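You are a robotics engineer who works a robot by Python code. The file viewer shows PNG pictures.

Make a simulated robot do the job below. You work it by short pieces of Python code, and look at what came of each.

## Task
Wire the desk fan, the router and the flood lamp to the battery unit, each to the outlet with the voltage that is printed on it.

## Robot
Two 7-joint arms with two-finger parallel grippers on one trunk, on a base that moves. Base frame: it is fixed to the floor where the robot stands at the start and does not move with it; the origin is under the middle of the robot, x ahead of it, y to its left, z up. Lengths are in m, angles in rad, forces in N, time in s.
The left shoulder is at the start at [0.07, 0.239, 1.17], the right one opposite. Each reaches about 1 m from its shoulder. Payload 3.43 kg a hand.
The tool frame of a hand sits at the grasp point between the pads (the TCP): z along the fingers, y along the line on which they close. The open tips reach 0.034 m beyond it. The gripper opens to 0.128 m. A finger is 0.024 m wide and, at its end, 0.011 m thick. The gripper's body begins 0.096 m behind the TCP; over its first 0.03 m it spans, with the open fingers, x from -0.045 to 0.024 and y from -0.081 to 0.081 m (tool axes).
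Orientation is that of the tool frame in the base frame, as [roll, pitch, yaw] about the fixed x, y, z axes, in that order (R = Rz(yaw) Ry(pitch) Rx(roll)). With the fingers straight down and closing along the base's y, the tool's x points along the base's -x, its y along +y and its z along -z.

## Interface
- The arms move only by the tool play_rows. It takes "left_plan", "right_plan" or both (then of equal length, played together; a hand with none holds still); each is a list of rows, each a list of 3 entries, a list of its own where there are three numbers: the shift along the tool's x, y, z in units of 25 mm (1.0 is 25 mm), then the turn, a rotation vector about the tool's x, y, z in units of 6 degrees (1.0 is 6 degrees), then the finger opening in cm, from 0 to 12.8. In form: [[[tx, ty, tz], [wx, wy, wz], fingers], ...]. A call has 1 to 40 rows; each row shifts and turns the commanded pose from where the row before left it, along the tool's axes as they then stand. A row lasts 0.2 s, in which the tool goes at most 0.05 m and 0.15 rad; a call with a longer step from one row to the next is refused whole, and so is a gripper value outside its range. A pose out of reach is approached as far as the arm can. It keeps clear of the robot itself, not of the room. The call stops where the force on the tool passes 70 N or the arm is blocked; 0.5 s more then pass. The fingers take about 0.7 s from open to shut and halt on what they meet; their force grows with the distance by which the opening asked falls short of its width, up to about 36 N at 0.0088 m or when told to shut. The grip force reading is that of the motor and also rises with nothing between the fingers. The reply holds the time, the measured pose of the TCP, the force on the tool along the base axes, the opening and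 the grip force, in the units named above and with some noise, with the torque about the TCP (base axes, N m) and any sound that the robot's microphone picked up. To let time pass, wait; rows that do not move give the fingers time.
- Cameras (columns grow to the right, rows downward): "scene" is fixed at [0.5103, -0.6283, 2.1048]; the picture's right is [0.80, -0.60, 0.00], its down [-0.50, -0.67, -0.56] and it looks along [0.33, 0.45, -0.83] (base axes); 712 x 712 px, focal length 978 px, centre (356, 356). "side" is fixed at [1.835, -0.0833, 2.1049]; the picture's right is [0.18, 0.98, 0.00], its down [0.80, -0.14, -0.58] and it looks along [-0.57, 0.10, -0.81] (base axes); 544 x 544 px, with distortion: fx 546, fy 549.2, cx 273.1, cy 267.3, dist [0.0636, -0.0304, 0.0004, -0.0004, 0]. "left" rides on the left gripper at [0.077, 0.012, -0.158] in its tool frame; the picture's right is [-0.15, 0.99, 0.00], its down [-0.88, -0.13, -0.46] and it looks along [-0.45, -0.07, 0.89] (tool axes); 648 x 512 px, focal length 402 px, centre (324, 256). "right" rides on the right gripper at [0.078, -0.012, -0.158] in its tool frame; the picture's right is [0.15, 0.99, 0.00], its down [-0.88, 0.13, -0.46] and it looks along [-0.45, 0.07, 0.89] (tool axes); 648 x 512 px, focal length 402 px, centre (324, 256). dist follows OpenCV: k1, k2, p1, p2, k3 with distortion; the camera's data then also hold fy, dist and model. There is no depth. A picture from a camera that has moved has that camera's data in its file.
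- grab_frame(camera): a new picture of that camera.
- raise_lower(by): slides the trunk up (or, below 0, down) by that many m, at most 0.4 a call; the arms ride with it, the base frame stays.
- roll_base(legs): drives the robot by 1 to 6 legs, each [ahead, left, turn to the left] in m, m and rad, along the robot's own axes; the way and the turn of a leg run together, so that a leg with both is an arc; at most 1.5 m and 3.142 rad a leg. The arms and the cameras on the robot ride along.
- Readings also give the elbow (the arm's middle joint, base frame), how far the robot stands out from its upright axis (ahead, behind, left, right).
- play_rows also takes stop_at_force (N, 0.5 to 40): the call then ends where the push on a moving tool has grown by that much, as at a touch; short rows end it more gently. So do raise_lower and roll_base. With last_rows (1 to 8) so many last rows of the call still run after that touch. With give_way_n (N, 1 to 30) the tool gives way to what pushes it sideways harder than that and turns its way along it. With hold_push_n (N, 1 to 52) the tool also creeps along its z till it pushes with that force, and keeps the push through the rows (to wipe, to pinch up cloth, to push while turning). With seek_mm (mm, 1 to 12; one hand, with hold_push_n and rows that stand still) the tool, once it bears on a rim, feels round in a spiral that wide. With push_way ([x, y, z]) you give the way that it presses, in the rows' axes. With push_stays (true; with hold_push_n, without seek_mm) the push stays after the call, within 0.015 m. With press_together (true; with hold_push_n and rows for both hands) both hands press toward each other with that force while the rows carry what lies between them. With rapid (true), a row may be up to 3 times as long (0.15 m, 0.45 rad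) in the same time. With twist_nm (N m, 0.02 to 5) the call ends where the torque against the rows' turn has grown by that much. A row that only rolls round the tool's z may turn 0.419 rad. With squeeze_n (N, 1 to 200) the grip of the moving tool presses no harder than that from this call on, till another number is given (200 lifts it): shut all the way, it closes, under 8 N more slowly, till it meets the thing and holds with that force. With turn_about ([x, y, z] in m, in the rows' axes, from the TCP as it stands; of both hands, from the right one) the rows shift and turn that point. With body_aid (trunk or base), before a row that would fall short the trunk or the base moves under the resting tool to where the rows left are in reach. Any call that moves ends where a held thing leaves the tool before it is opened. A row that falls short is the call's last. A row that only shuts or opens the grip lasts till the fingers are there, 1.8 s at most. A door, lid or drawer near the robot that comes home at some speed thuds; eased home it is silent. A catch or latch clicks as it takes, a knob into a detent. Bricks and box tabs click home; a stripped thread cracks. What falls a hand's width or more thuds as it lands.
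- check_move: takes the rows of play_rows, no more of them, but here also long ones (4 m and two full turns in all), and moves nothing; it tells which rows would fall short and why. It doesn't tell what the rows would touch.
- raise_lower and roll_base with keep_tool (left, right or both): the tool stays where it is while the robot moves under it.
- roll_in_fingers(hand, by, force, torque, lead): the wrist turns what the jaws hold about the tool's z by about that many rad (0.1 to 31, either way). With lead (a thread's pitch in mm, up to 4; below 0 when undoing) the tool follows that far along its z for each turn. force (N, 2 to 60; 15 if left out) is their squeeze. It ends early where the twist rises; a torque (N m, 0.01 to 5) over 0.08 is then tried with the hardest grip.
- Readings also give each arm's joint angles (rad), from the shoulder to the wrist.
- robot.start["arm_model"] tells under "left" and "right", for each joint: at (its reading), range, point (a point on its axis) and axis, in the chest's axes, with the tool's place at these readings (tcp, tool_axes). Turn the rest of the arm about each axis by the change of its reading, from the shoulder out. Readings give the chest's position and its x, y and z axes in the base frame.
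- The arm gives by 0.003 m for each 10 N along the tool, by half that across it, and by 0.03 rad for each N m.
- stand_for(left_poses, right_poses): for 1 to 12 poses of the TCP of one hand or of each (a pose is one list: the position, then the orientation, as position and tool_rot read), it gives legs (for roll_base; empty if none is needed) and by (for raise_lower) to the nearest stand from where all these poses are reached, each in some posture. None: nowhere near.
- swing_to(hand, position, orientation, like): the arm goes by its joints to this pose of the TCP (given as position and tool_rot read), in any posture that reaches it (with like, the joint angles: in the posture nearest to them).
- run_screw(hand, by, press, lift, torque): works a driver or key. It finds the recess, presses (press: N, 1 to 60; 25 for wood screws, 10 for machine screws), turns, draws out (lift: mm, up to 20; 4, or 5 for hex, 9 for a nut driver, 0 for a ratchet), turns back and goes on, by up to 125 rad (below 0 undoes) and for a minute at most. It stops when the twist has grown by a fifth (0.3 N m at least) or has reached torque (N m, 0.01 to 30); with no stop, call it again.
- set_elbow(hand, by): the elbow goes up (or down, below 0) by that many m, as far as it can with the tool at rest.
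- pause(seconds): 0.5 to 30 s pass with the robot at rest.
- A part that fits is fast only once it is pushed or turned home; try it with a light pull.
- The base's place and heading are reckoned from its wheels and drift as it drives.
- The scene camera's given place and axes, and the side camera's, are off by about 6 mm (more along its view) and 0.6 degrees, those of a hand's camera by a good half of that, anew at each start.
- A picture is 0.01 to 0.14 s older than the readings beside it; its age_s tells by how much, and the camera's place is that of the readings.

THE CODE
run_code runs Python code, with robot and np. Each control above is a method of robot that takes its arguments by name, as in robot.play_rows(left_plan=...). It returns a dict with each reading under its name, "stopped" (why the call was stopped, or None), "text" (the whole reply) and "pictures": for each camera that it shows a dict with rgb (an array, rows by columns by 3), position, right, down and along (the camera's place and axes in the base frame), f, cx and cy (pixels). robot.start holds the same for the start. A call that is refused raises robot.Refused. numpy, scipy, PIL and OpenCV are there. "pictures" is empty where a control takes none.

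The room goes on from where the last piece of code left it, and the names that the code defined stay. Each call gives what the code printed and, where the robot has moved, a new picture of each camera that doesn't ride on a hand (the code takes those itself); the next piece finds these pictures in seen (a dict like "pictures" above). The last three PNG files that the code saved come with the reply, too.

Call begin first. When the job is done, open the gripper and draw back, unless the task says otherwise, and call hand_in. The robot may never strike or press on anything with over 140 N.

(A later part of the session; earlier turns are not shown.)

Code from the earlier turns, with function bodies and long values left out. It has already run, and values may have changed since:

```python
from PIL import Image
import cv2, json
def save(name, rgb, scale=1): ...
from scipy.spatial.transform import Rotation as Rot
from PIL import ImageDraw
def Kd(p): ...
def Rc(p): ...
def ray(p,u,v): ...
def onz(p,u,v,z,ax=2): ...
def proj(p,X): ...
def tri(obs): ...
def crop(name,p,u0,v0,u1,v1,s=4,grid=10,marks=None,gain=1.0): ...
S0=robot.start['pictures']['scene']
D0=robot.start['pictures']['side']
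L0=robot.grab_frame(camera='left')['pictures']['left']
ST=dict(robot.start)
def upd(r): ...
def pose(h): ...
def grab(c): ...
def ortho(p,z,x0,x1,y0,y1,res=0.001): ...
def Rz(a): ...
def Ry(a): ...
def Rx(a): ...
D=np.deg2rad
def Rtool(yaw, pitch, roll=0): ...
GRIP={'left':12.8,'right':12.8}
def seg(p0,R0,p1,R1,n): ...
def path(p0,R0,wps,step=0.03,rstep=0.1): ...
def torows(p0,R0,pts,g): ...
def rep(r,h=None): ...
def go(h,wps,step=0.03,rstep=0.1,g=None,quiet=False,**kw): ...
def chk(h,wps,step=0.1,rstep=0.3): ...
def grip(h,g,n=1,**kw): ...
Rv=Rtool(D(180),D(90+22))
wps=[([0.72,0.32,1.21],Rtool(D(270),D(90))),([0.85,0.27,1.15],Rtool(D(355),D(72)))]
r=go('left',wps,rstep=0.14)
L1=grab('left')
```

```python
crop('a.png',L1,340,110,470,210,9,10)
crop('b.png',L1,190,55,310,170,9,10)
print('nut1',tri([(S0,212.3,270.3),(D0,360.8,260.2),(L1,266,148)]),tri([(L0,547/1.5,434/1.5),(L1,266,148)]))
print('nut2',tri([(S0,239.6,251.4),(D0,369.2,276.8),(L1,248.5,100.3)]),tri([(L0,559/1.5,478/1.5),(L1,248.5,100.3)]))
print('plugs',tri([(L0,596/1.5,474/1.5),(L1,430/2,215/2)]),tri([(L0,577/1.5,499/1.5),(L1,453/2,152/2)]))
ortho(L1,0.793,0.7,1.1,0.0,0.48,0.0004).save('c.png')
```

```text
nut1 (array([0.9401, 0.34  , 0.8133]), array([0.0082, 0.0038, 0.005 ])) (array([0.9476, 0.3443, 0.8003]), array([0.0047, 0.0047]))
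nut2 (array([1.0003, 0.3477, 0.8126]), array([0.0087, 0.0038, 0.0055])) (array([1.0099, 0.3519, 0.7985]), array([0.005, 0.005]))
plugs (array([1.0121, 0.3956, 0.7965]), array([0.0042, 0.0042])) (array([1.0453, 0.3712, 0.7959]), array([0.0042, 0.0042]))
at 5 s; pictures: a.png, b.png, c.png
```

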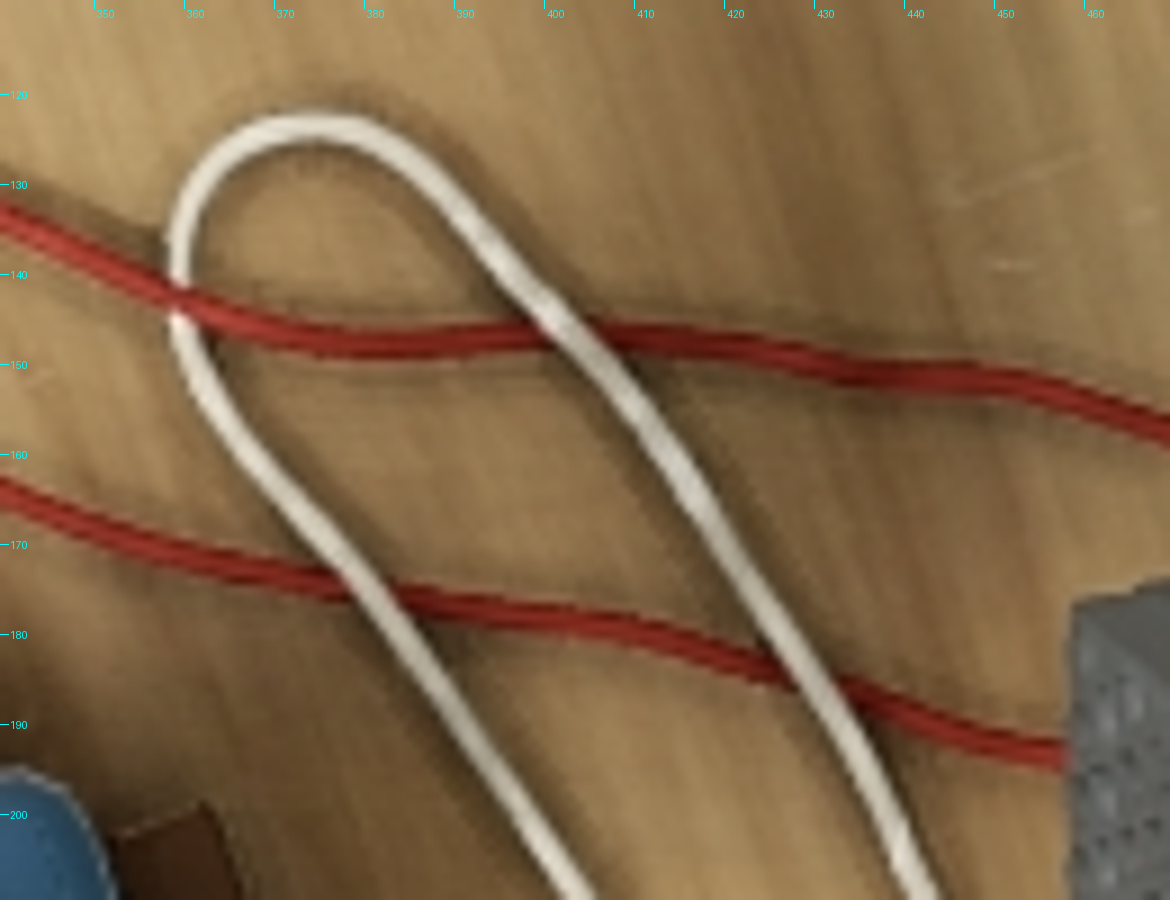

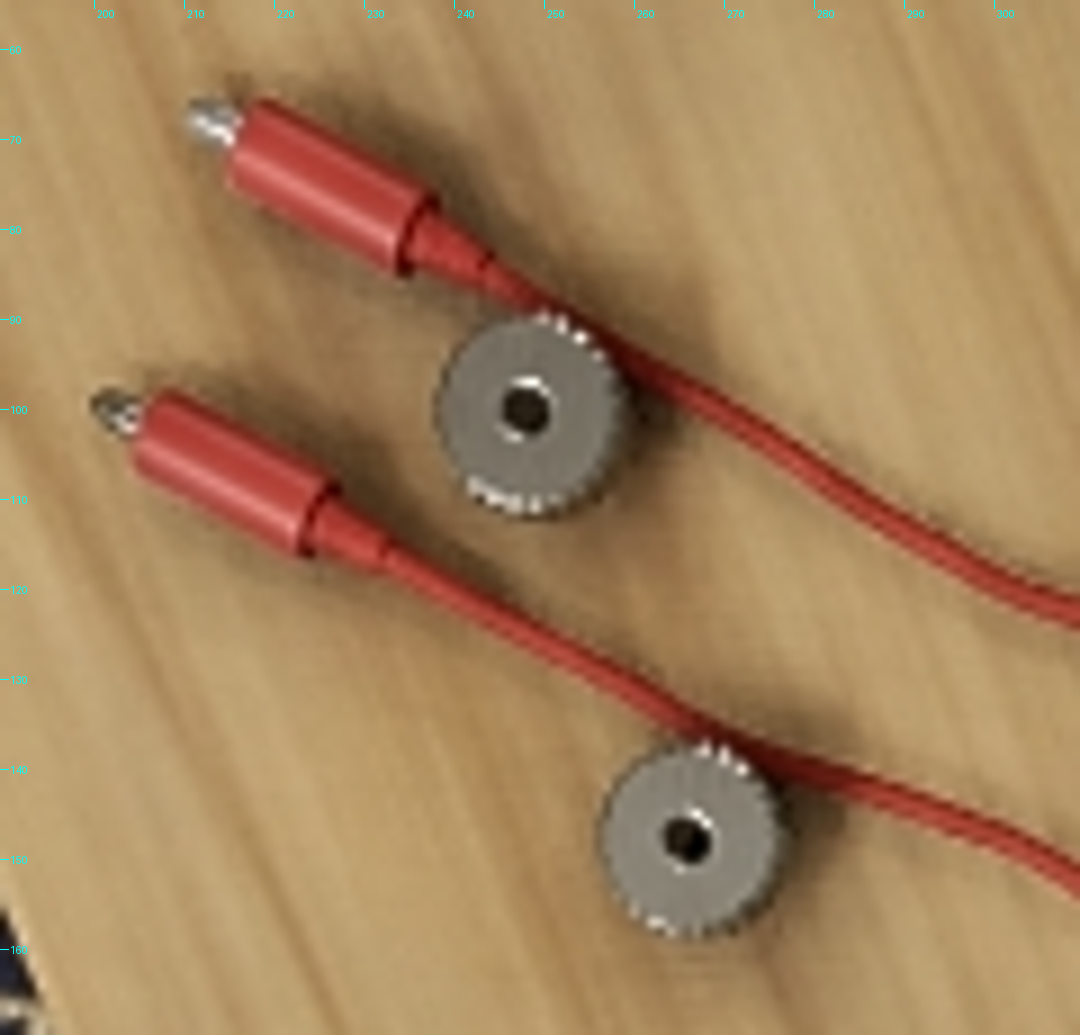

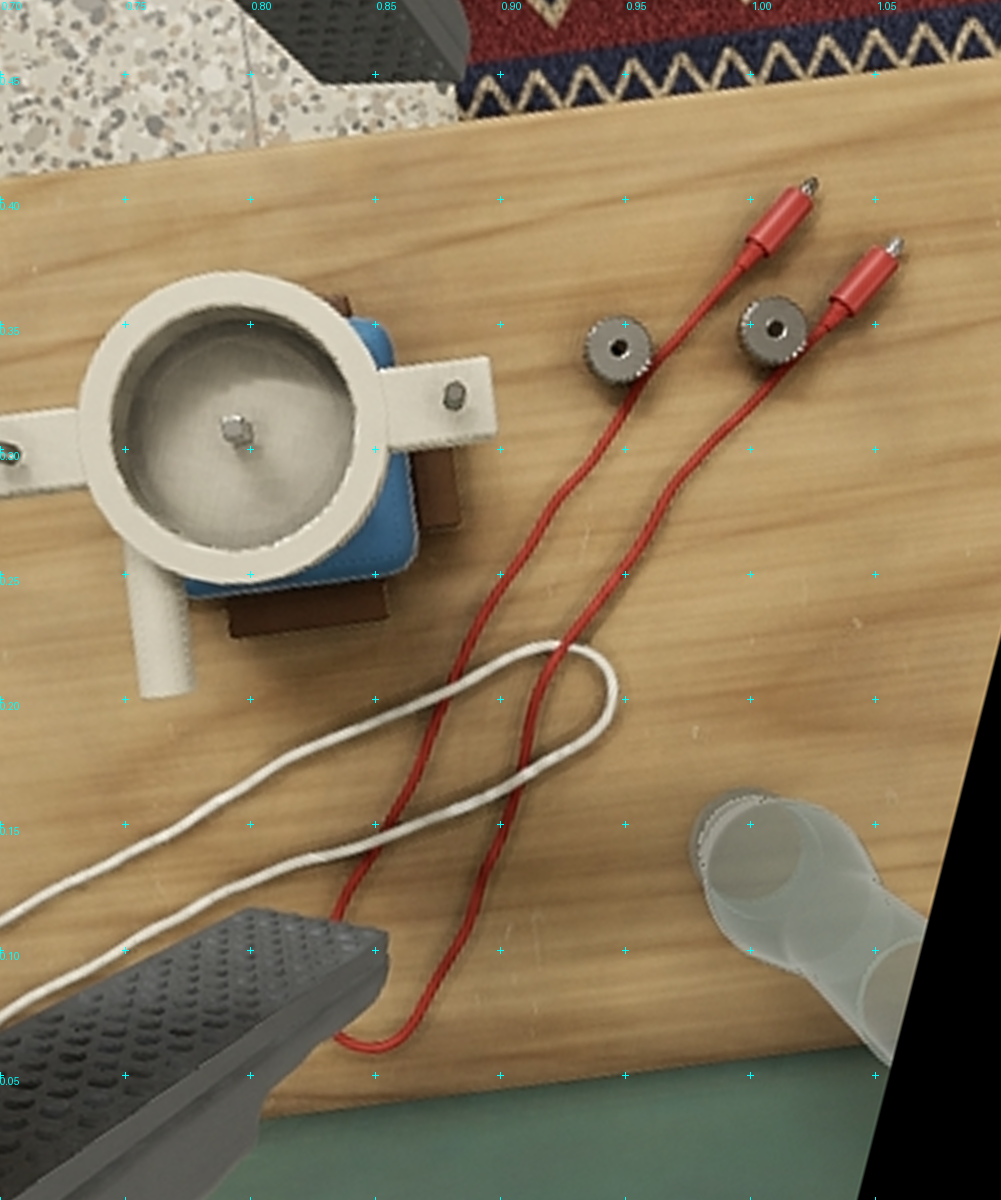

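```python
wps=[([0.42,-0.30,1.27],Rtool(D(180),D(90))),([0.42,-0.45,1.27],Rtool(D(280),D(90))),([0.45,-0.62,1.30],Rtool(D(305),D(25)))]
c=chk('right',wps)
if 'every row' in c['text']:
    r=go('right',wps,rstep=0.14);print(r['right_joint angles'])
    R1=grab('right');save('a.png',R1['rgb'],1.5)
    r=go('right',[([0.50,-0.60,1.30],Rtool(D(350),D(25)))],rstep=0.14)
    R2=grab('right');save('b.png',R2['rgb'],1.5)
```

```text
14 rows: every row is in reach
right pos [0.4473, -0.6195, 1.3008] rot [-3.141, -1.135, -0.962] F [-0.2, 1.2, 0.4] T [-0.01, 0.0, -0.02] open 0.1282 gf 0.1 elb [0.1107, -0.6615, 1.2475]
  t 12.5 stopped None ["right joints allow a turn about the tool's z of: [4.887, -1.047]"]
[2.876, 1.431, -2.183, 2.253, 0.894, -1.983, -1.857]
right pos [0.5008, -0.5996, 1.2984] rot [-3.139, -1.134, -0.177] F [-0.1, 0.3, -0.9] T [-0.02, -0.01, -0.02] open 0.1282 gf 0.1 elb [0.0722, -0.6702, 1.1611]
  t 14.3 stopped None ["right joints allow a turn about the tool's z of: [5.585, -0.349]"]
at 14 s; pictures: scene, side, a.png, b.png
```

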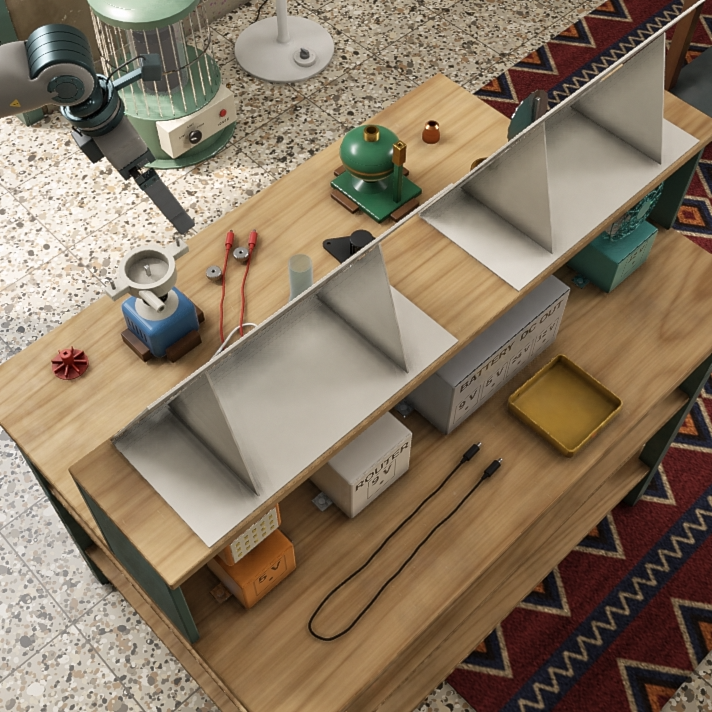

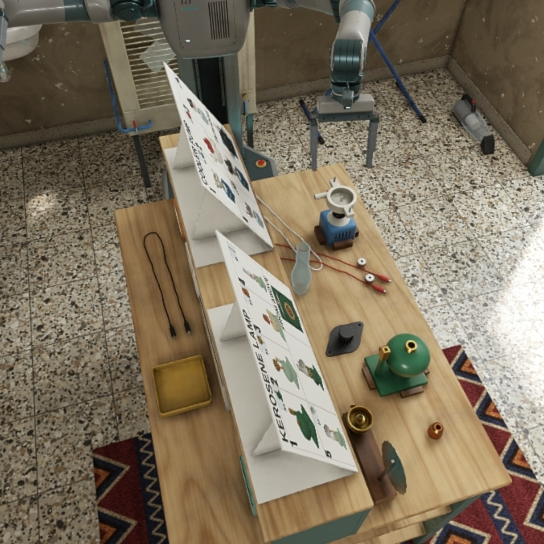

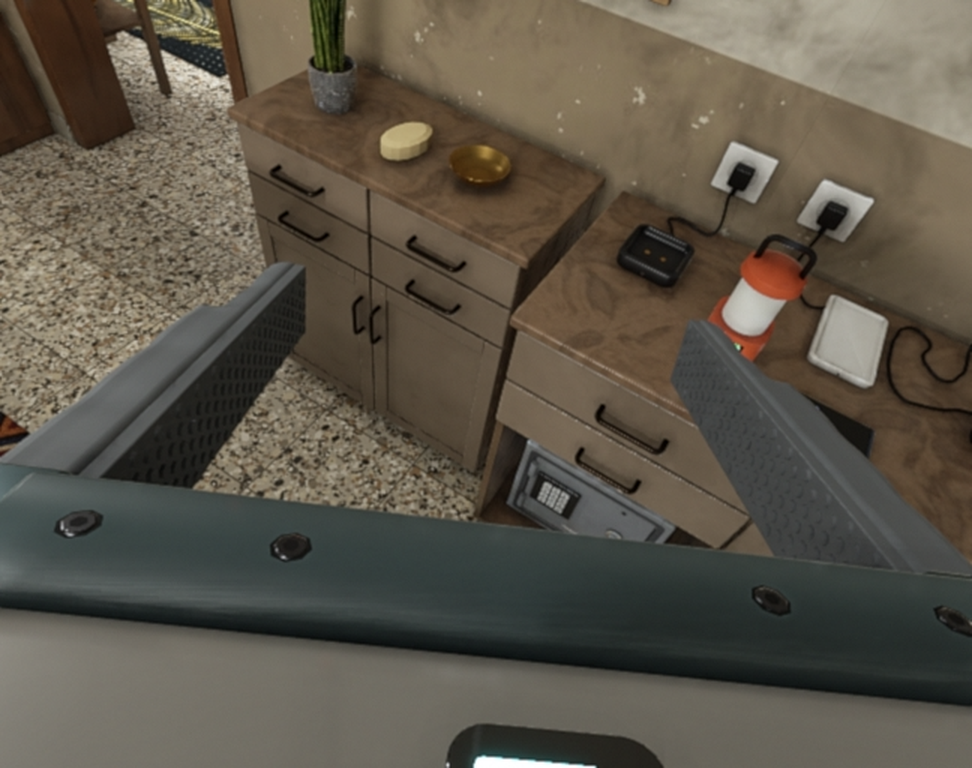

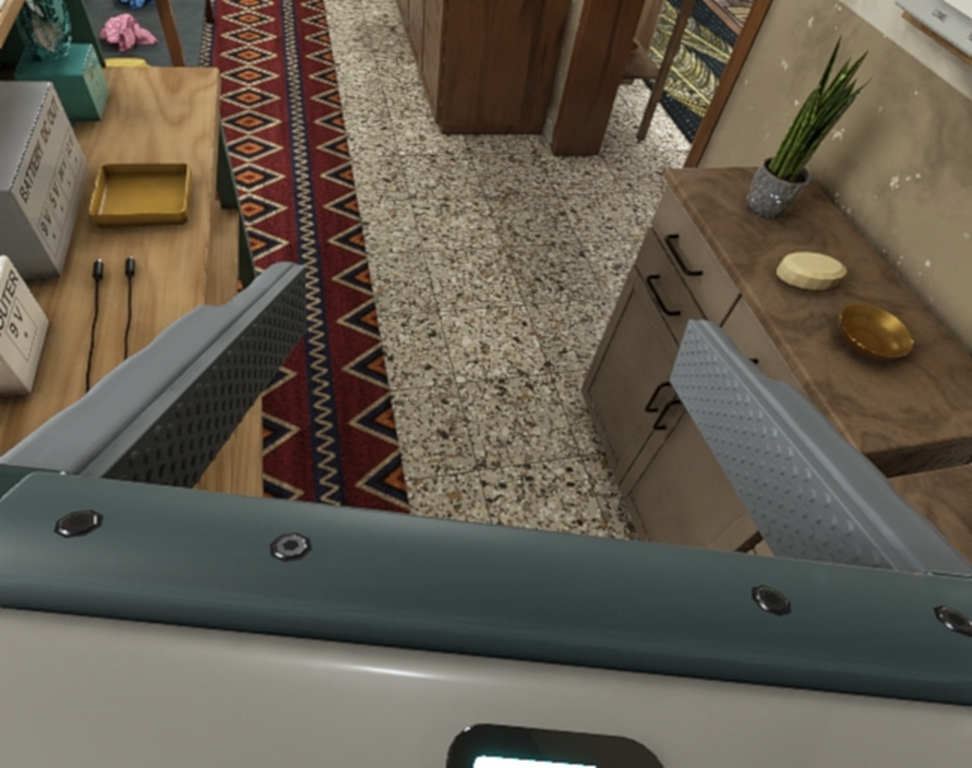

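```python
s=1/1.5
print('cab far floor corner',onz(R2,585*s,390*s,0),'floor',onz(R2,622*s,497*s,0), onz(R1,478*s,472*s,0),onz(R1,375*s,412*s,0))
print('cab top far',tri([(R2,666*s,169*s),(R1,229*s,111*s)]))
print('cab top at z .8',onz(R1,229*s,111*s,0.8),onz(R1,525*s,268*s,0.8),onz(R1,510*s,321*s,0.8),onz(R1,745*s,470*s,0.8))
print('rug',onz(R2,410*s,510*s,0),onz(R2,325*s,5*s,0))
print('far furniture',onz(R2,440*s,133*s,0),onz(R2,600*s,155*s,0))
print('heater',onz(S0,170,168,0),onz(S0,106,130,0),'lamp',onz(S0,285,82,0),'wall',onz(S0,30,122,0))
print('side: rack',onz(D0,148,186,0),onz(D0,322,141,0),onz(D0,423,121,0),onz(D0,488,152,0),'wall',onz(D0,20,146,0),onz(D0,448,68,0),onz(D0,535,178,0))
wps=[([0.42,-0.55,1.27],Rtool(D(300),D(65)))]
r=go('right',wps,rstep=0.14)
R3=grab('right');save('a.png',R3['rgb'],1.5)
wps=[([0.40,-0.45,1.25],Rtool(D(300),D(100)))]
r=go('right',wps,rstep=0.14)
R4=grab('right');save('b.png',R4['rgb'],1.5)
print(r['stands out'])
```

```text
cab far floor corner [ 1.4538 -1.1943  0.    ] floor [ 1.0875 -1.2201  0.    ] [ 0.772  -1.2622 -0.    ] [ 1.1118 -1.2113  0.    ]
cab top far (array([ 1.3674, -1.1121,  0.8196]), array([0.0049, 0.0049]))
cab top at z .8 [ 1.3892 -1.1254  0.8   ] [ 0.7397 -1.1901  0.8   ] [ 0.686  -1.0793  0.8   ] [ 0.307  -1.0904  0.8   ]
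rug [ 1.0774 -0.6422  0.    ] [ 4.0684 -0.2938 -0.    ]
far furniture [ 2.865  -0.8383  0.    ] [ 2.7661 -1.5523  0.    ]
heater [1.3074 1.3651 0.    ] [1.2326 1.6206 0.    ] lamp [1.7942 1.4728 0.    ] wall [1.0619 1.7914 0.    ]
side: rack [-0.2838 -0.377   0.    ] [-0.4629  0.6067  0.    ] [-0.5215  1.2202  0.    ] [-0.2092  1.4844  0.    ] wall [-0.7066 -1.0552  0.    ] [-0.9717  1.5369  0.    ] [0.0228 1.6465 0.    ]
right pos [0.4224, -0.5497, 1.2706] rot [3.141, -0.434, -1.048] F [-0.7, -0.7, -0.5] T [0.01, -0.01, 0.02] open 0.1282 gf 0.1 elb [0.123, -0.6336, 1.3354]
  t 16.4 stopped None ["right joints allow a turn about the tool's z of: [0.0, 0.0]"]
right pos [0.3986, -0.4508, 1.2496] rot [3.139, 0.173, -1.049] F [0.0, 0.8, -0.1] T [0.02, 0.0, 0.0] open 0.1282 gf 0.1 elb [0.1517, -0.629, 1.3249]
  t 18.0 stopped None ["right joints allow a turn about the tool's z of: [4.363, -1.571]"]
[0.891, 0.299, 0.446, 0.713]
at 18 s; pictures: scene, side, a.png, b.png
```

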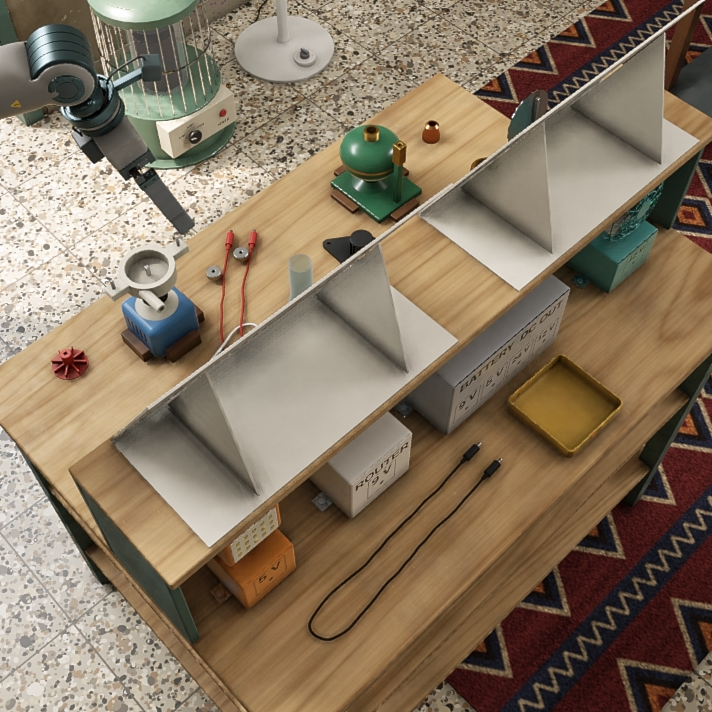

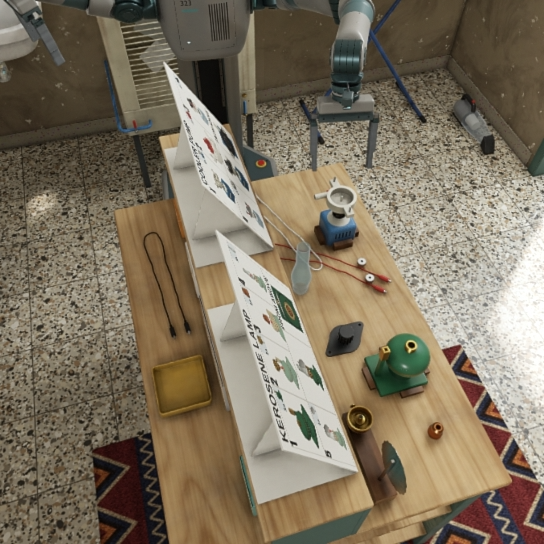

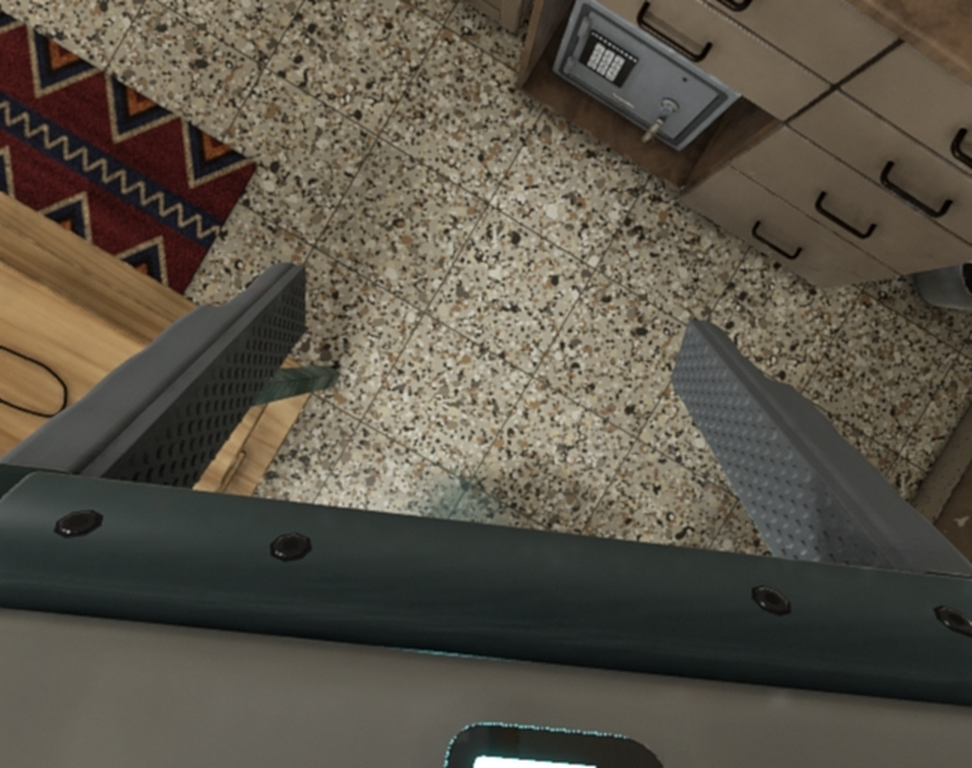

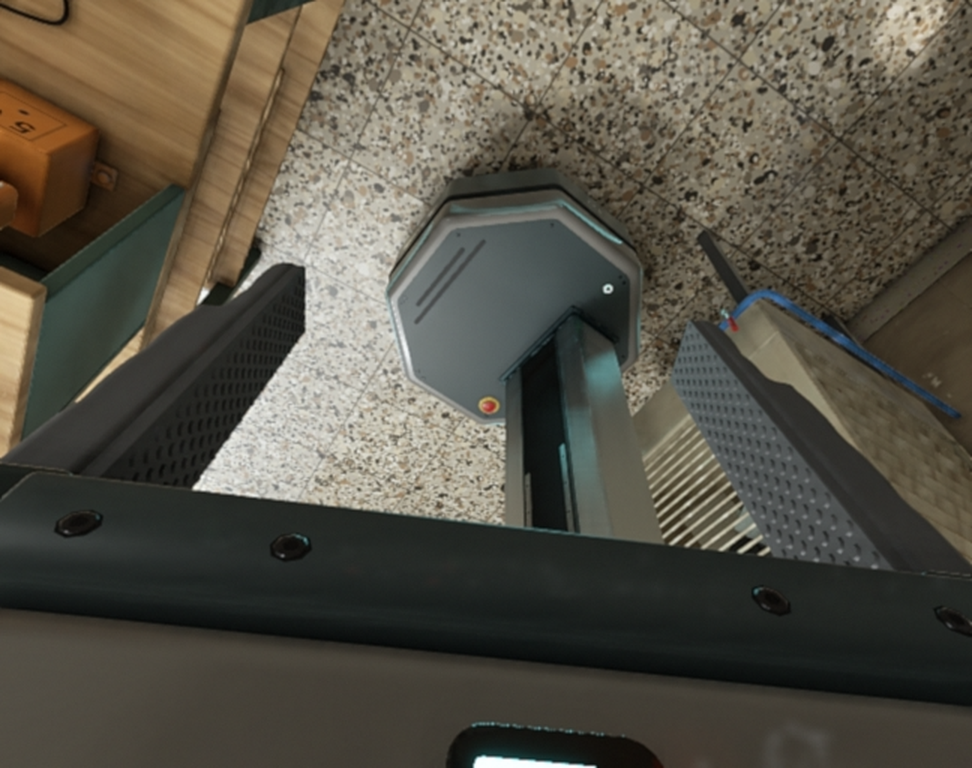

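```python
CAL=[]
def shot(h='left'):
    r=upd(robot.pause(seconds=0.5)); p=grab(h); p=dict(p); p['hand']=h; p['tp'],p['tR']=pose(h); return p
CAL.append(shot())
for p,R in [([0.78,0.30,1.13],Rtool(D(40),D(65))),([0.70,0.36,1.12],Rtool(D(-50),D(65))),([0.62,0.30,1.08],Rtool(D(-10),D(45))),([0.68,0.27,1.14],Rtool(D(-100),D(85))),([0.70,0.30,1.14],Rtool(D(20),D(80)))]:
    c=chk('left',[(p,R)])
    if 'every row' in c['text']:
        go('left',[(p,R)],rstep=0.14,quiet=True);CAL.append(shot())
def sheet(name,ps,cols=3,s=1):
    ims=[np.asarray(p['rgb']) for p in ps]
    while len(ims)%cols: ims.append(ims[0]*0)
    save(name,np.vstack([np.hstack(ims[i:i+cols]) for i in range(0,len(ims),cols)]),s)
sheet('a.png',CAL)
for p in CAL[:2]: print(p['tR'].T@(p['position']-p['tp']), (p['tR'].T@Rc(p)).T)
```

```text
3 rows: every row is in reach
6 rows: every row is in reach
3 rows: every row is in reach
6 rows: every row is in reach
7 rows: every row is in reach
[ 0.0763  0.0127 -0.1583] [[-0.1466  0.9892  0.0003]
 [-0.8796 -0.1302 -0.4575]
 [-0.4525 -0.0673  0.8892]]
[ 0.0796  0.0106 -0.1581] [[-0.1465  0.9891 -0.0015]
 [-0.8804 -0.131  -0.4558]
 [-0.451  -0.0655  0.8902]]
at 35 s; pictures: scene, side, a.png
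```

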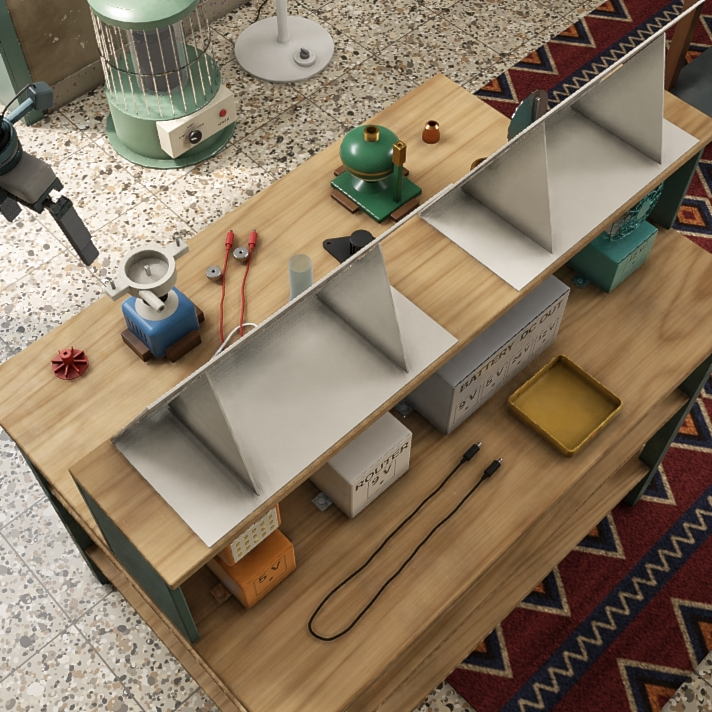

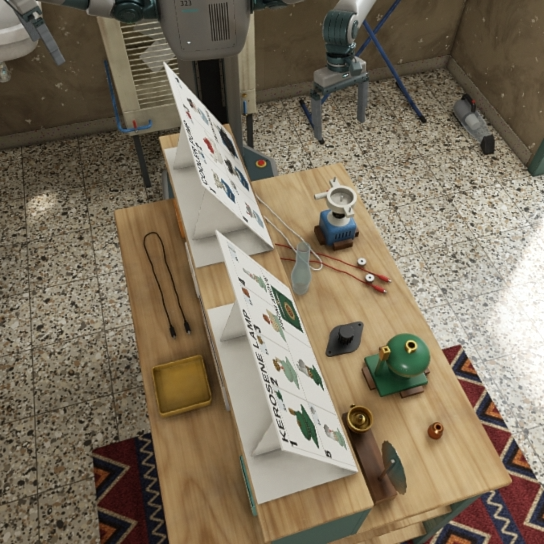

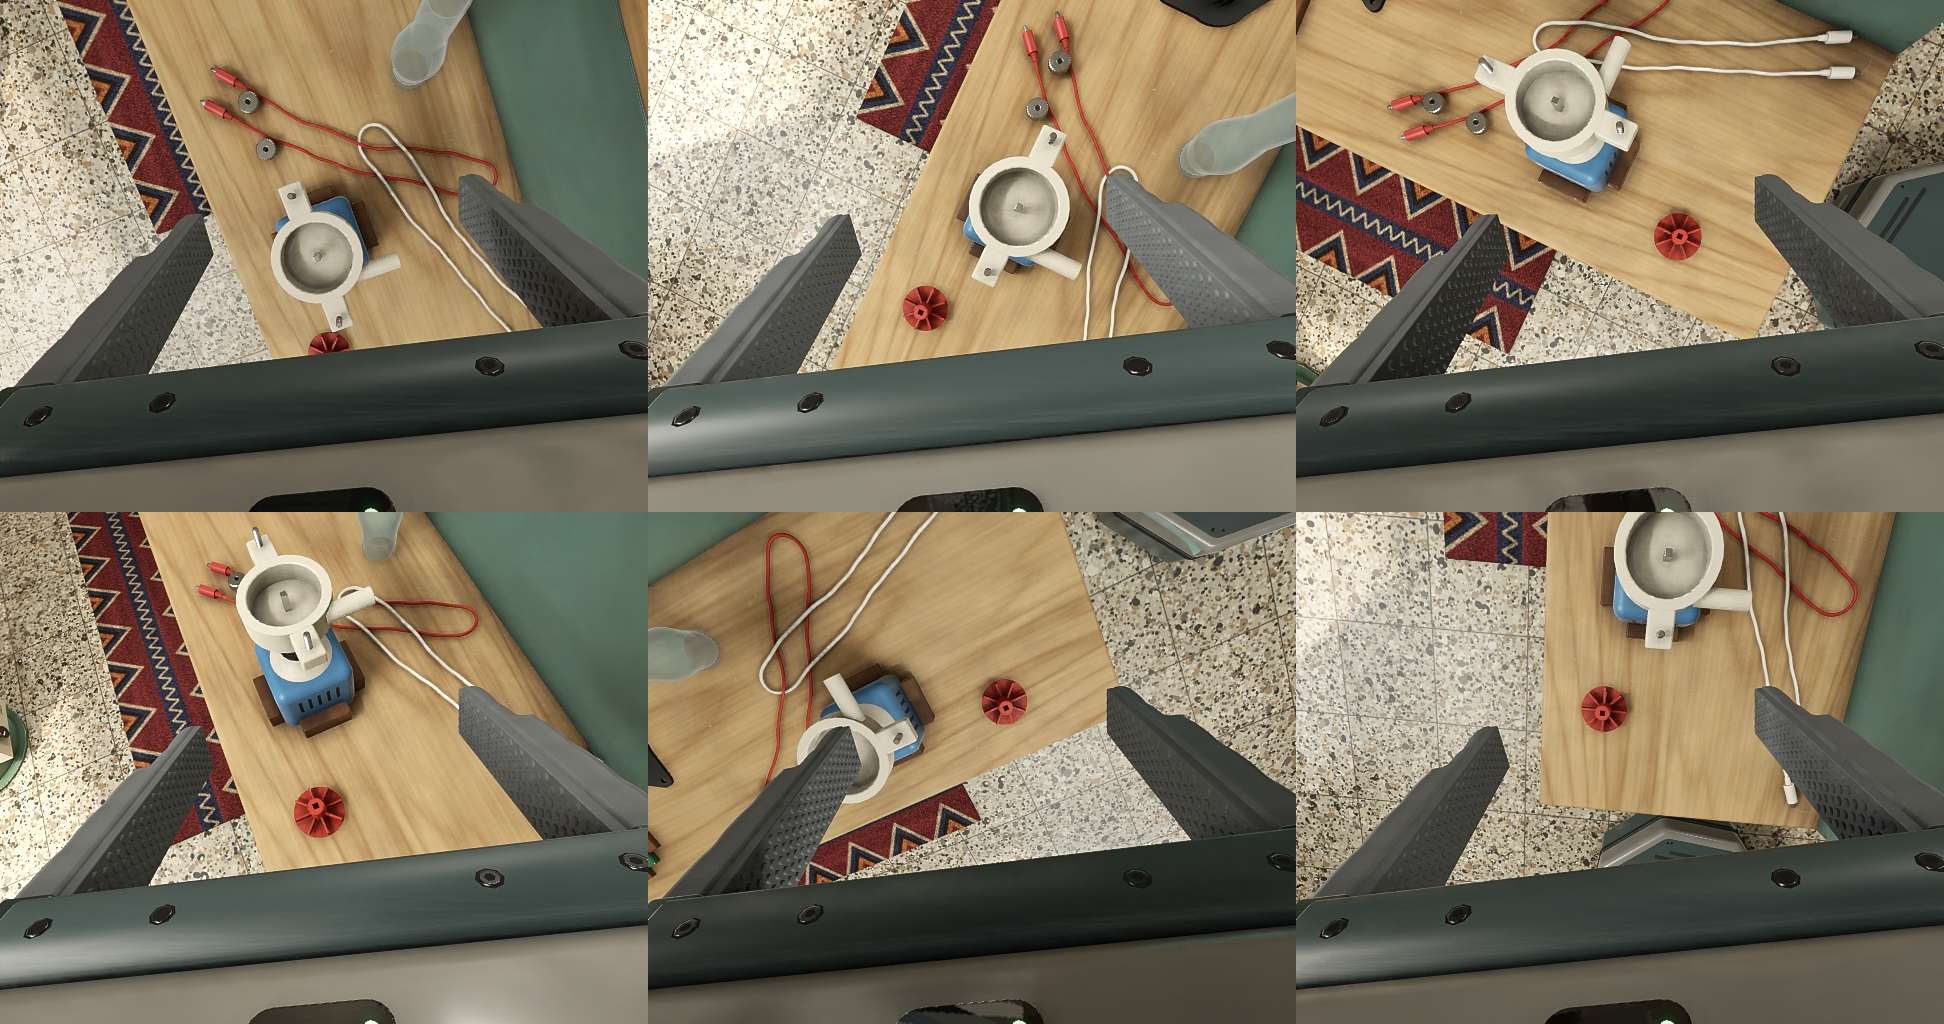

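```python
for i in range(4):
    p=shot(); print(p['position'],p['along'],p['tp'],Rot.from_matrix(p['tR']).as_euler('xyz'))
from scipy.optimize import least_squares
from scipy.sparse import lil_matrix
sift=cv2.SIFT_create(contrastThreshold=0.012)
def handmask(h):
    m=np.full((512,648),255,np.uint8)
    poly=np.array([[0,512],[0,370],[30,365],[185,205],[215,205],[222,260],[160,365],[520,322],[450,225],[450,165],[500,165],[648,270],[648,512]])
    if h=='right': poly=np.c_[648-poly[:,0],poly[:,1]]
    cv2.fillPoly(m,[poly.astype(np.int32)],0); return m
def feats(p):
    if 'kp' not in p:
        g=cv2.cvtColor(np.asarray(p['rgb']).astype(np.uint8),cv2.COLOR_RGB2GRAY)
        k,d=sift.detectAndCompute(g,handmask(p['hand']) if 'hand' in p else None)
        p['kp']=np.array([x.pt for x in k])-0.25;p['des']=d
    return p['kp'],p['des']
def rays(p,uv):
    x=np.c_[(uv[:,0]-p['cx'])/p['f'],(uv[:,1]-p['cy'])/p['f'],np.ones(len(uv))]
    return x
def matches(a,b,ratio=0.75):
    ka,da=feats(a);kb,db=feats(b)
    m=cv2.BFMatcher().knnMatch(da,db,k=2)
    g=np.array([(x.queryIdx,x.trainIdx) for x,y in m if x.distance<ratio*y.distance]).reshape(-1,2)
    return ka[g[:,0]],kb[g[:,1]]
def tri2(oa,ra,ob,rb):
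    ra=ra/np.linalg.norm(ra,axis=1)[:,None];rb=rb/np.linalg.norm(rb,axis=1)[:,None]
    w=oa-ob;b=(ra*rb).sum(1);d=ra@w;e=rb@w;den=1-b*b+1e-12
    s=(b*e-d)/den;t=(e-b*d)/den
    n=np.cross(ra,rb);n/=np.linalg.norm(n,axis=1)[:,None]+1e-12
    return (oa+ra*s[:,None]+ob+rb*t[:,None])/2,(n@w)/np.maximum(np.abs(s+t)/2,0.05),s,t
def calib(ps):
    M=[]
    for i in range(len(ps)):
        for j in range(i+1,len(ps)):
            ua,ub=matches(ps[i],ps[j])
            if len(ua)<8: continue
            X,e,s,t=tri2(ps[i]['position'],rays(ps[i],ua)@Rc(ps[i]).T,ps[j]['position'],rays(ps[j],ub)@Rc(ps[j]).T)
            ok=(abs(e)<0.03)&(s>0.1)&(t>0.1)&(s<3)
            if ok.sum()>5: M.append((i,j,ua[ok],ub[ok]))
    n=len(ps)
    def cam(x,i):
        R=Rc(ps[i]); o=ps[i]['position']+R@x[:3]+x[6+6*i:9+6*i]
        return o,Rot.from_rotvec(x[9+6*i:12+6*i]).as_matrix()@R@Rot.from_rotvec(x[3:6]).as_matrix()
    def res(x,full=False):
        out=[];XX=[]
        for i,j,ua,ub in M:
            oa,Ra=cam(x,i);ob,Rb=cam(x,j)
            X,e,s,t=tri2(oa,rays(ps[i],ua)@Ra.T,ob,rays(ps[j],ub)@Rb.T)
            out.append(e*400/0.5);XX.append(X)
        if full: return np.concatenate(out),np.vstack(XX)
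        return np.concatenate(out)
    pri=np.r_[[0.004]*3,[0.007]*3,np.tile([0.0004]*3+[0.001]*3,n)]
    x=np.zeros(6+6*n)
    for sc in (6,2,1):
        f=lambda x:np.r_[(lambda e:np.sign(e)*sc*np.sqrt(np.log1p((e/sc)**2)))(res(x)),x/pri]
        sol=least_squares(f,x,x_scale=pri);x=sol.x
    e,X=res(x,True); cov=np.linalg.inv(sol.jac.T@sol.jac)
    print('n',len(e),'med',np.median(abs(e))*0.5,'px; mount',x[:6],'sd',np.sqrt(np.diag(cov))[:6]);print(x[6:].reshape(-1,6))
    return x,X[abs(e)<1.5]
L0['hand']='left'
xL,X=calib(CAL+[L0])
print('floor z',np.median(X[X[:,2]<0.3,2]),'table pts',np.sort(X[(X[:,2]>0.75)&(X[:,2]<0.82),2]).round(3))
```

```text
[0.7502 0.3059 1.3104] [-0.2936 -0.0318 -0.9554] [0.6994 0.3011 1.1397] [-3.137 -0.178  0.349]
[0.7502 0.3059 1.3104] [-0.2936 -0.0318 -0.9554] [0.6994 0.3011 1.1397] [-3.137 -0.178  0.349]
[0.7502 0.3059 1.3104] [-0.2936 -0.0318 -0.9554] [0.6994 0.3011 1.1397] [-3.137 -0.178  0.349]
[0.7502 0.3059 1.3104] [-0.2936 -0.0318 -0.9554] [0.6994 0.3011 1.1397] [-3.137 -0.178  0.349]
n 5510 med 0.10935396521333166 px; mount [-0.0029  0.003   0.0042  0.0021 -0.0031  0.0009] sd [0.0002 0.0003 0.0012 0.0004 0.0005 0.0012]
[[ 0.0005  0.0005  0.0005 -0.0012 -0.0006  0.0003]
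 [-0.0003 -0.0012 -0.0004  0.0001  0.0003  0.    ]
 [-0.      0.0002  0.0001  0.0009  0.0001 -0.    ]
 [ 0.0004  0.0003  0.0004  0.0012  0.0007 -0.0005]
 [-0.0006 -0.0001 -0.0001 -0.     -0.0009  0.0009]
 [-0.0001  0.0002 -0.0003 -0.0011 -0.0005  0.0003]
 [ 0.0001  0.     -0.0001  0.      0.0011 -0.0006]]
floor z 0.0026459321620662113 table pts [0.766 0.773 0.777 ... 0.817 0.817 0.819]
at 37 s; pictures: scene, side
```

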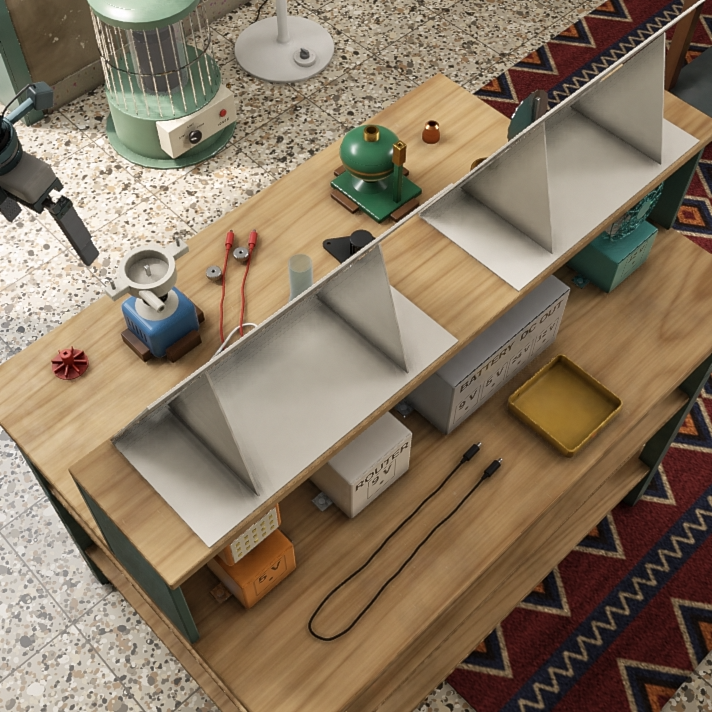

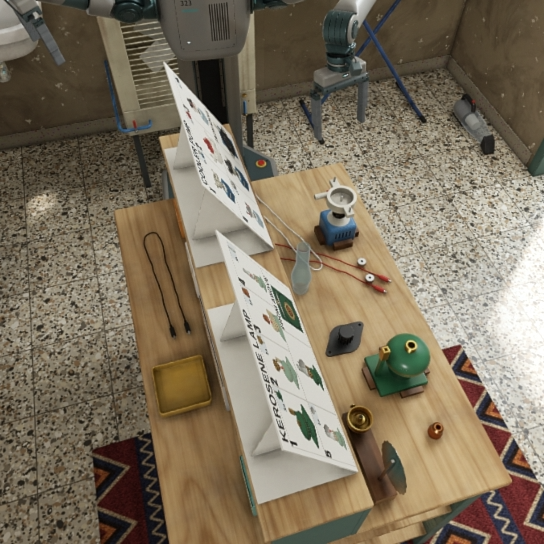

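```python
MOUNT={'left':xL[:6].copy(),'right':np.zeros(6)}
def fix(p,extra=None):
    q=dict(p); m=MOUNT[p['hand']]; R=Rc(p)
    q['raw']=p
    q['position']=p['position']+R@m[:3]; R=R@Rot.from_rotvec(m[3:]).as_matrix()
    if extra is not None:
        q['position']=q['position']+extra[:3]; R=Rot.from_rotvec(extra[3:]).as_matrix()@R
    q['right'],q['down'],q['along']=R.T
    return q
C=[fix(p,xL[6+6*i:12+6*i]) for i,p in enumerate(CAL+[L0])]
zt=X[(X[:,2]>0.75)&(X[:,2]<0.82),2];print(np.histogram(zt,np.arange(0.78,0.81,0.002)))
# nominal camera in tool frame (mean over views)
def camtool(ps):
    o=np.mean([p['tR'].T@(p['position']-p['tp']) for p in ps],0)
    R=Rot.from_matrix([p['tR'].T@Rc(p) for p in ps]).mean().as_matrix()
    return dict(position=o,right=R[:,0],down=R[:,1],along=R[:,2],f=ps[0]['f'],cx=ps[0]['cx'],cy=ps[0]['cy'])
print(camtool(CAL))
CT={'left':camtool([fix(p) for p in CAL])};print(CT)
tips=np.array([[x,y,0.034] for x in(-0.012,0.012) for y in(-0.064,0.064)])
uv=proj(CT['left'],tips);print(uv)
a=crop(None,CAL[5],160,190,240,280,7,10,uv);b=crop(None,CAL[4],430,150,510,240,7,10,uv)
im=Image.new('RGB',(a.width*2,a.height));im.paste(a,(0,0));im.paste(b,(a.width,0));im.save('a.png')
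print('nut1',tri([(C[0],266,148),(C[1],1037-648,108),(C[2],1476-1296,122)]))
print('nut2',tri([(C[0],248.5,100.3),(C[1],1060-648,60),(C[2],1432-1296,102)]))
print('impeller',tri([(C[1],920-648,313),(C[2],1678-1296,237),(C[3],318,805-512),(C[4],1006-648,707-512)]))
ortho(C[2],0.797,0.5,1.1,0.0,0.48,0.0005).save('b.png')
```

```text
(array([  0,   1,   7,   4,   5,  22,  26,  69, 159, 437, 352, 107,  44,  28,  14]), array([0.78 , 0.782, 0.784, 0.786, 0.788, 0.79 , 0.792, 0.794, 0.796, 0.798, 0.8  , 0.802, 0.804, 0.806, 0.808, 0.81 ]))
{'position': array([ 0.0782,  0.0123, -0.159 ]), 'right': array([-0.146 ,  0.9893, -0.0004]), 'down': array([-0.8802, -0.13  , -0.4565]), 'along': array([-0.4516, -0.0663,  0.8897]), 'f': 401.5, 'cx': 324.0, 'cy': 256.0}
{'left': {'position': array([ 0.0741,  0.0088, -0.1566]), 'right': array([-0.1481,  0.989 ,  0.002 ]), 'down': array([-0.881 , -0.131 , -0.4546]), 'along': array([-0.4493, -0.0691,  0.8907]), 'f': 401.5, 'cx': 324.0, 'cy': 256.0}}
[[213.3572 253.5913]
 [456.9153 220.5836]
 [200.431  211.5857]
 [456.946  174.8256]]
nut1 (array([0.9435, 0.3419, 0.8123]), array([0.0003, 0.0005, 0.0002]))
nut2 (array([1.0046, 0.3494, 0.8104]), array([0.0009, 0.0007, 0.0004]))
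impeller (array([0.6629, 0.328 , 0.8312]), array([0.0008, 0.0024, 0.0024, 0.0004]))
at 37 s; pictures: a.png, b.png
```

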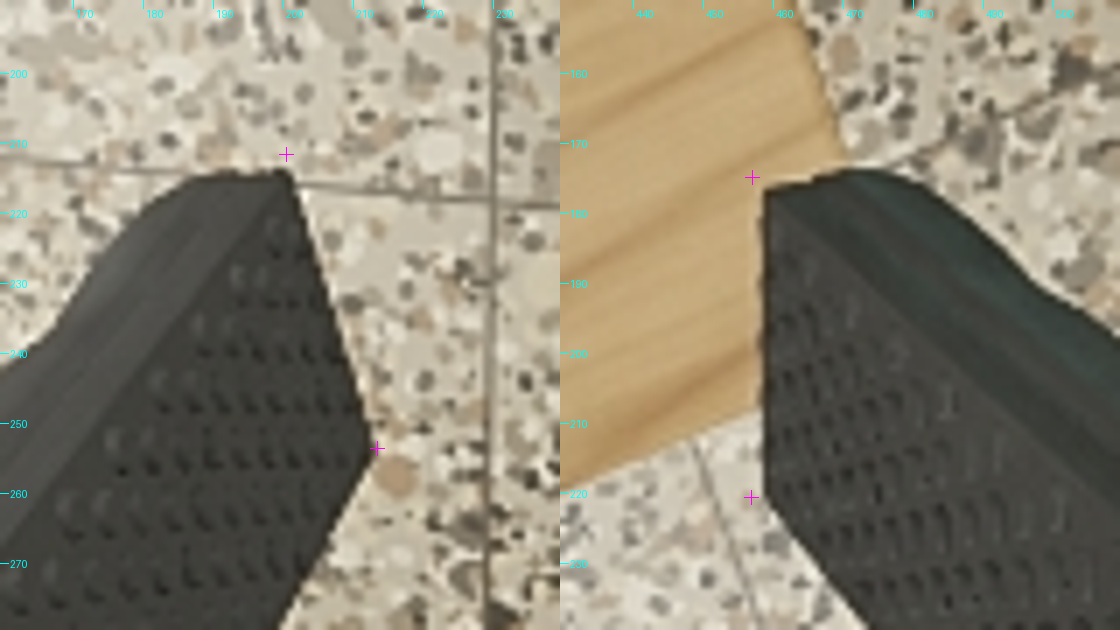

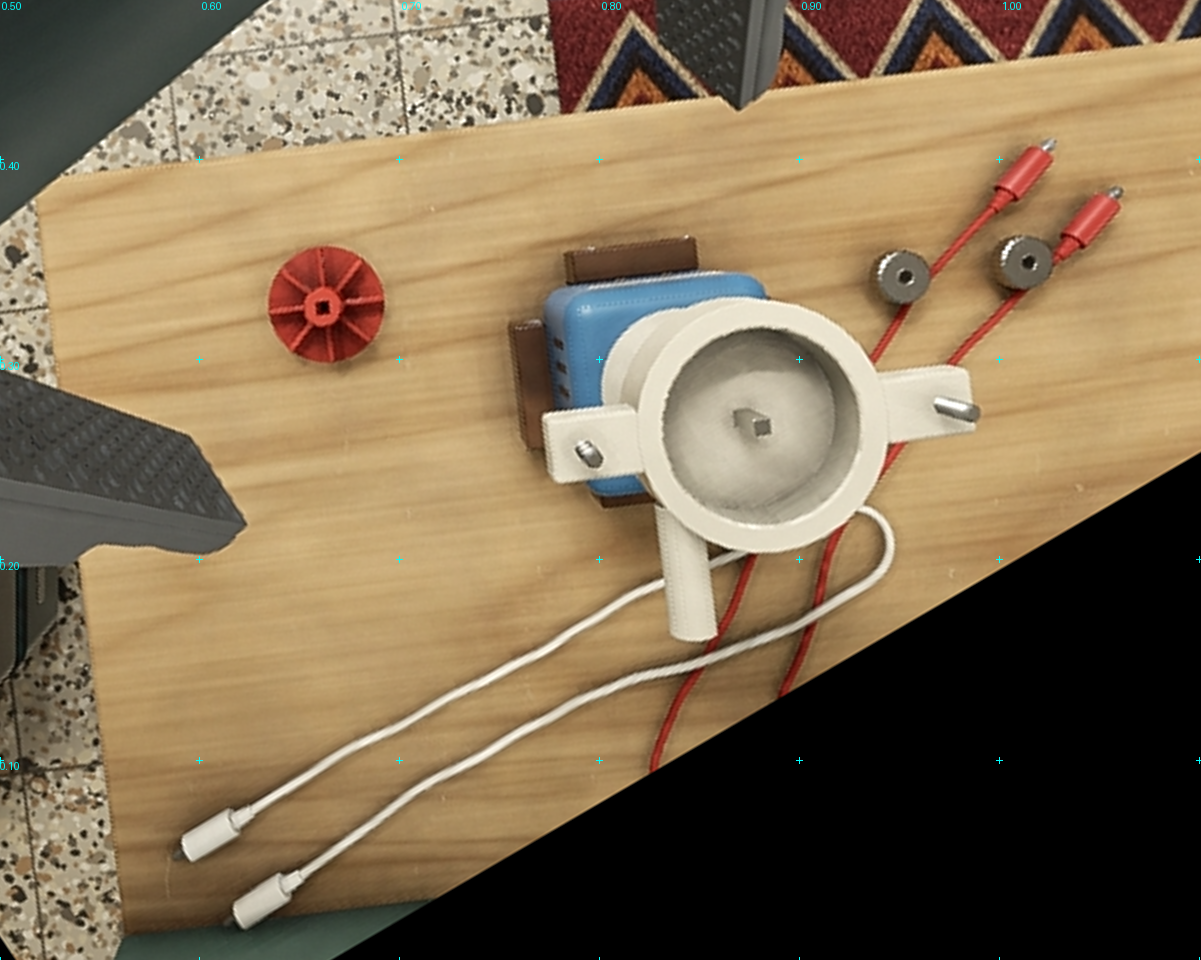

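```python
ZT=0.799
_shot=shot
def shot(h='left'):
    r=upd(robot.pause(seconds=0.5)); p=dict(grab(h)); p['hand']=h; p['tp'],p['tR']=pose(h); return fix(p)
def rb():
    x,y,a=ST['robot x, y, heading']; return np.array([x,y,0.]),Rz(a),a
def W(p,R=None):
    o,Rr,a=rb(); return (o+Rr@np.array(p,float),Rr@R) if R is not None else o+Rr@np.array(p,float)
def drive(wps,**kw):
    # waypoints (x,y,heading) in the base frame; each is a straight shift, then a turn on the spot
    x,y,a=ST['robot x, y, heading'];legs=[]
    for X_,Y_,A_ in wps:
        d=Rz(-a)@np.array([X_-x,Y_-y,0])
        if np.linalg.norm(d)>0.003: legs.append([float(d[0]),float(d[1]),0.0])
        if A_ is not None and abs(A_-a)>0.003: legs.append([0.0,0.0,float(A_-a)]);a=A_
        x,y=X_,Y_
    r=upd(robot.roll_base(legs=legs,**kw)); print(legs,'->',r['robot x, y, heading'],r['stands out']); rep(r); return r
go('left',[([0.60,0.28,1.25],None),W([0.42,0.22,1.25],Rtool(0,D(75)))],rstep=0.14)
r=go('right',[W([0.42,-0.22,1.25],Rtool(0,D(75)))],rstep=0.14)
print(r['stands out'],r['left_joint angles'],r['right_joint angles'],r['chest position'])
r=drive([(0.08,0.0,None),(0.08,0.87,None)])
```

```text
left pos [0.4225, 0.2198, 1.2524] rot [-3.141, -0.264, 0.001] F [0.9, 0.8, -0.2] T [0.03, 0.02, -0.01] open 0.128 gf 0.1 elb [0.2238, 0.5307, 1.4444]
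  t 39.9 stopped None ["left joints allow a turn about the tool's z of: [4.538, -1.92]"]
right pos [0.4176, -0.2221, 1.2535] rot [3.14, -0.267, 0.006] F [0.0, 0.1, 0.4] T [0.03, -0.02, -0.02] open 0.1282 gf 0.0 elb [0.2357, -0.5371, 1.4328]
  t 42.3 stopped None ["right joints allow a turn about the tool's z of: [5.061, -1.222]"]
[0.474, 0.299, 0.609, 0.613] [2.655, 0.817, -1.906, 2.164, -0.962, 1.522, 1.239] [2.604, 0.834, -1.826, 2.178, 2.166, -1.566, -1.873] [0.0024, -0.0004, 1.1693]
[[0.07830000000000001, 0.0006, 0.0], [0.0, 0.87, 0.0]] -> [0.0786, 0.8717, -0.017] [0.474, 0.299, 0.608, 0.613]
left pos [0.5062, 1.0816, 1.2517] rot [3.141, -0.263, -0.017] F [0.2, 0.4, 0.8] T [0.02, -0.01, 0.02] open 0.128 gf 0.1 elb [0.3165, 1.3962, 1.4459]
right pos [0.4944, 0.6392, 1.2519] rot [-3.141, -0.266, -0.016] F [-0.8, -0.4, -0.1] T [-0.02, -0.02, -0.01] open 0.1282 gf 0.0 elb [0.3055, 0.3302, 1.4315]
  t 47.7 stopped None []
at 48 s; pictures: scene, side
```

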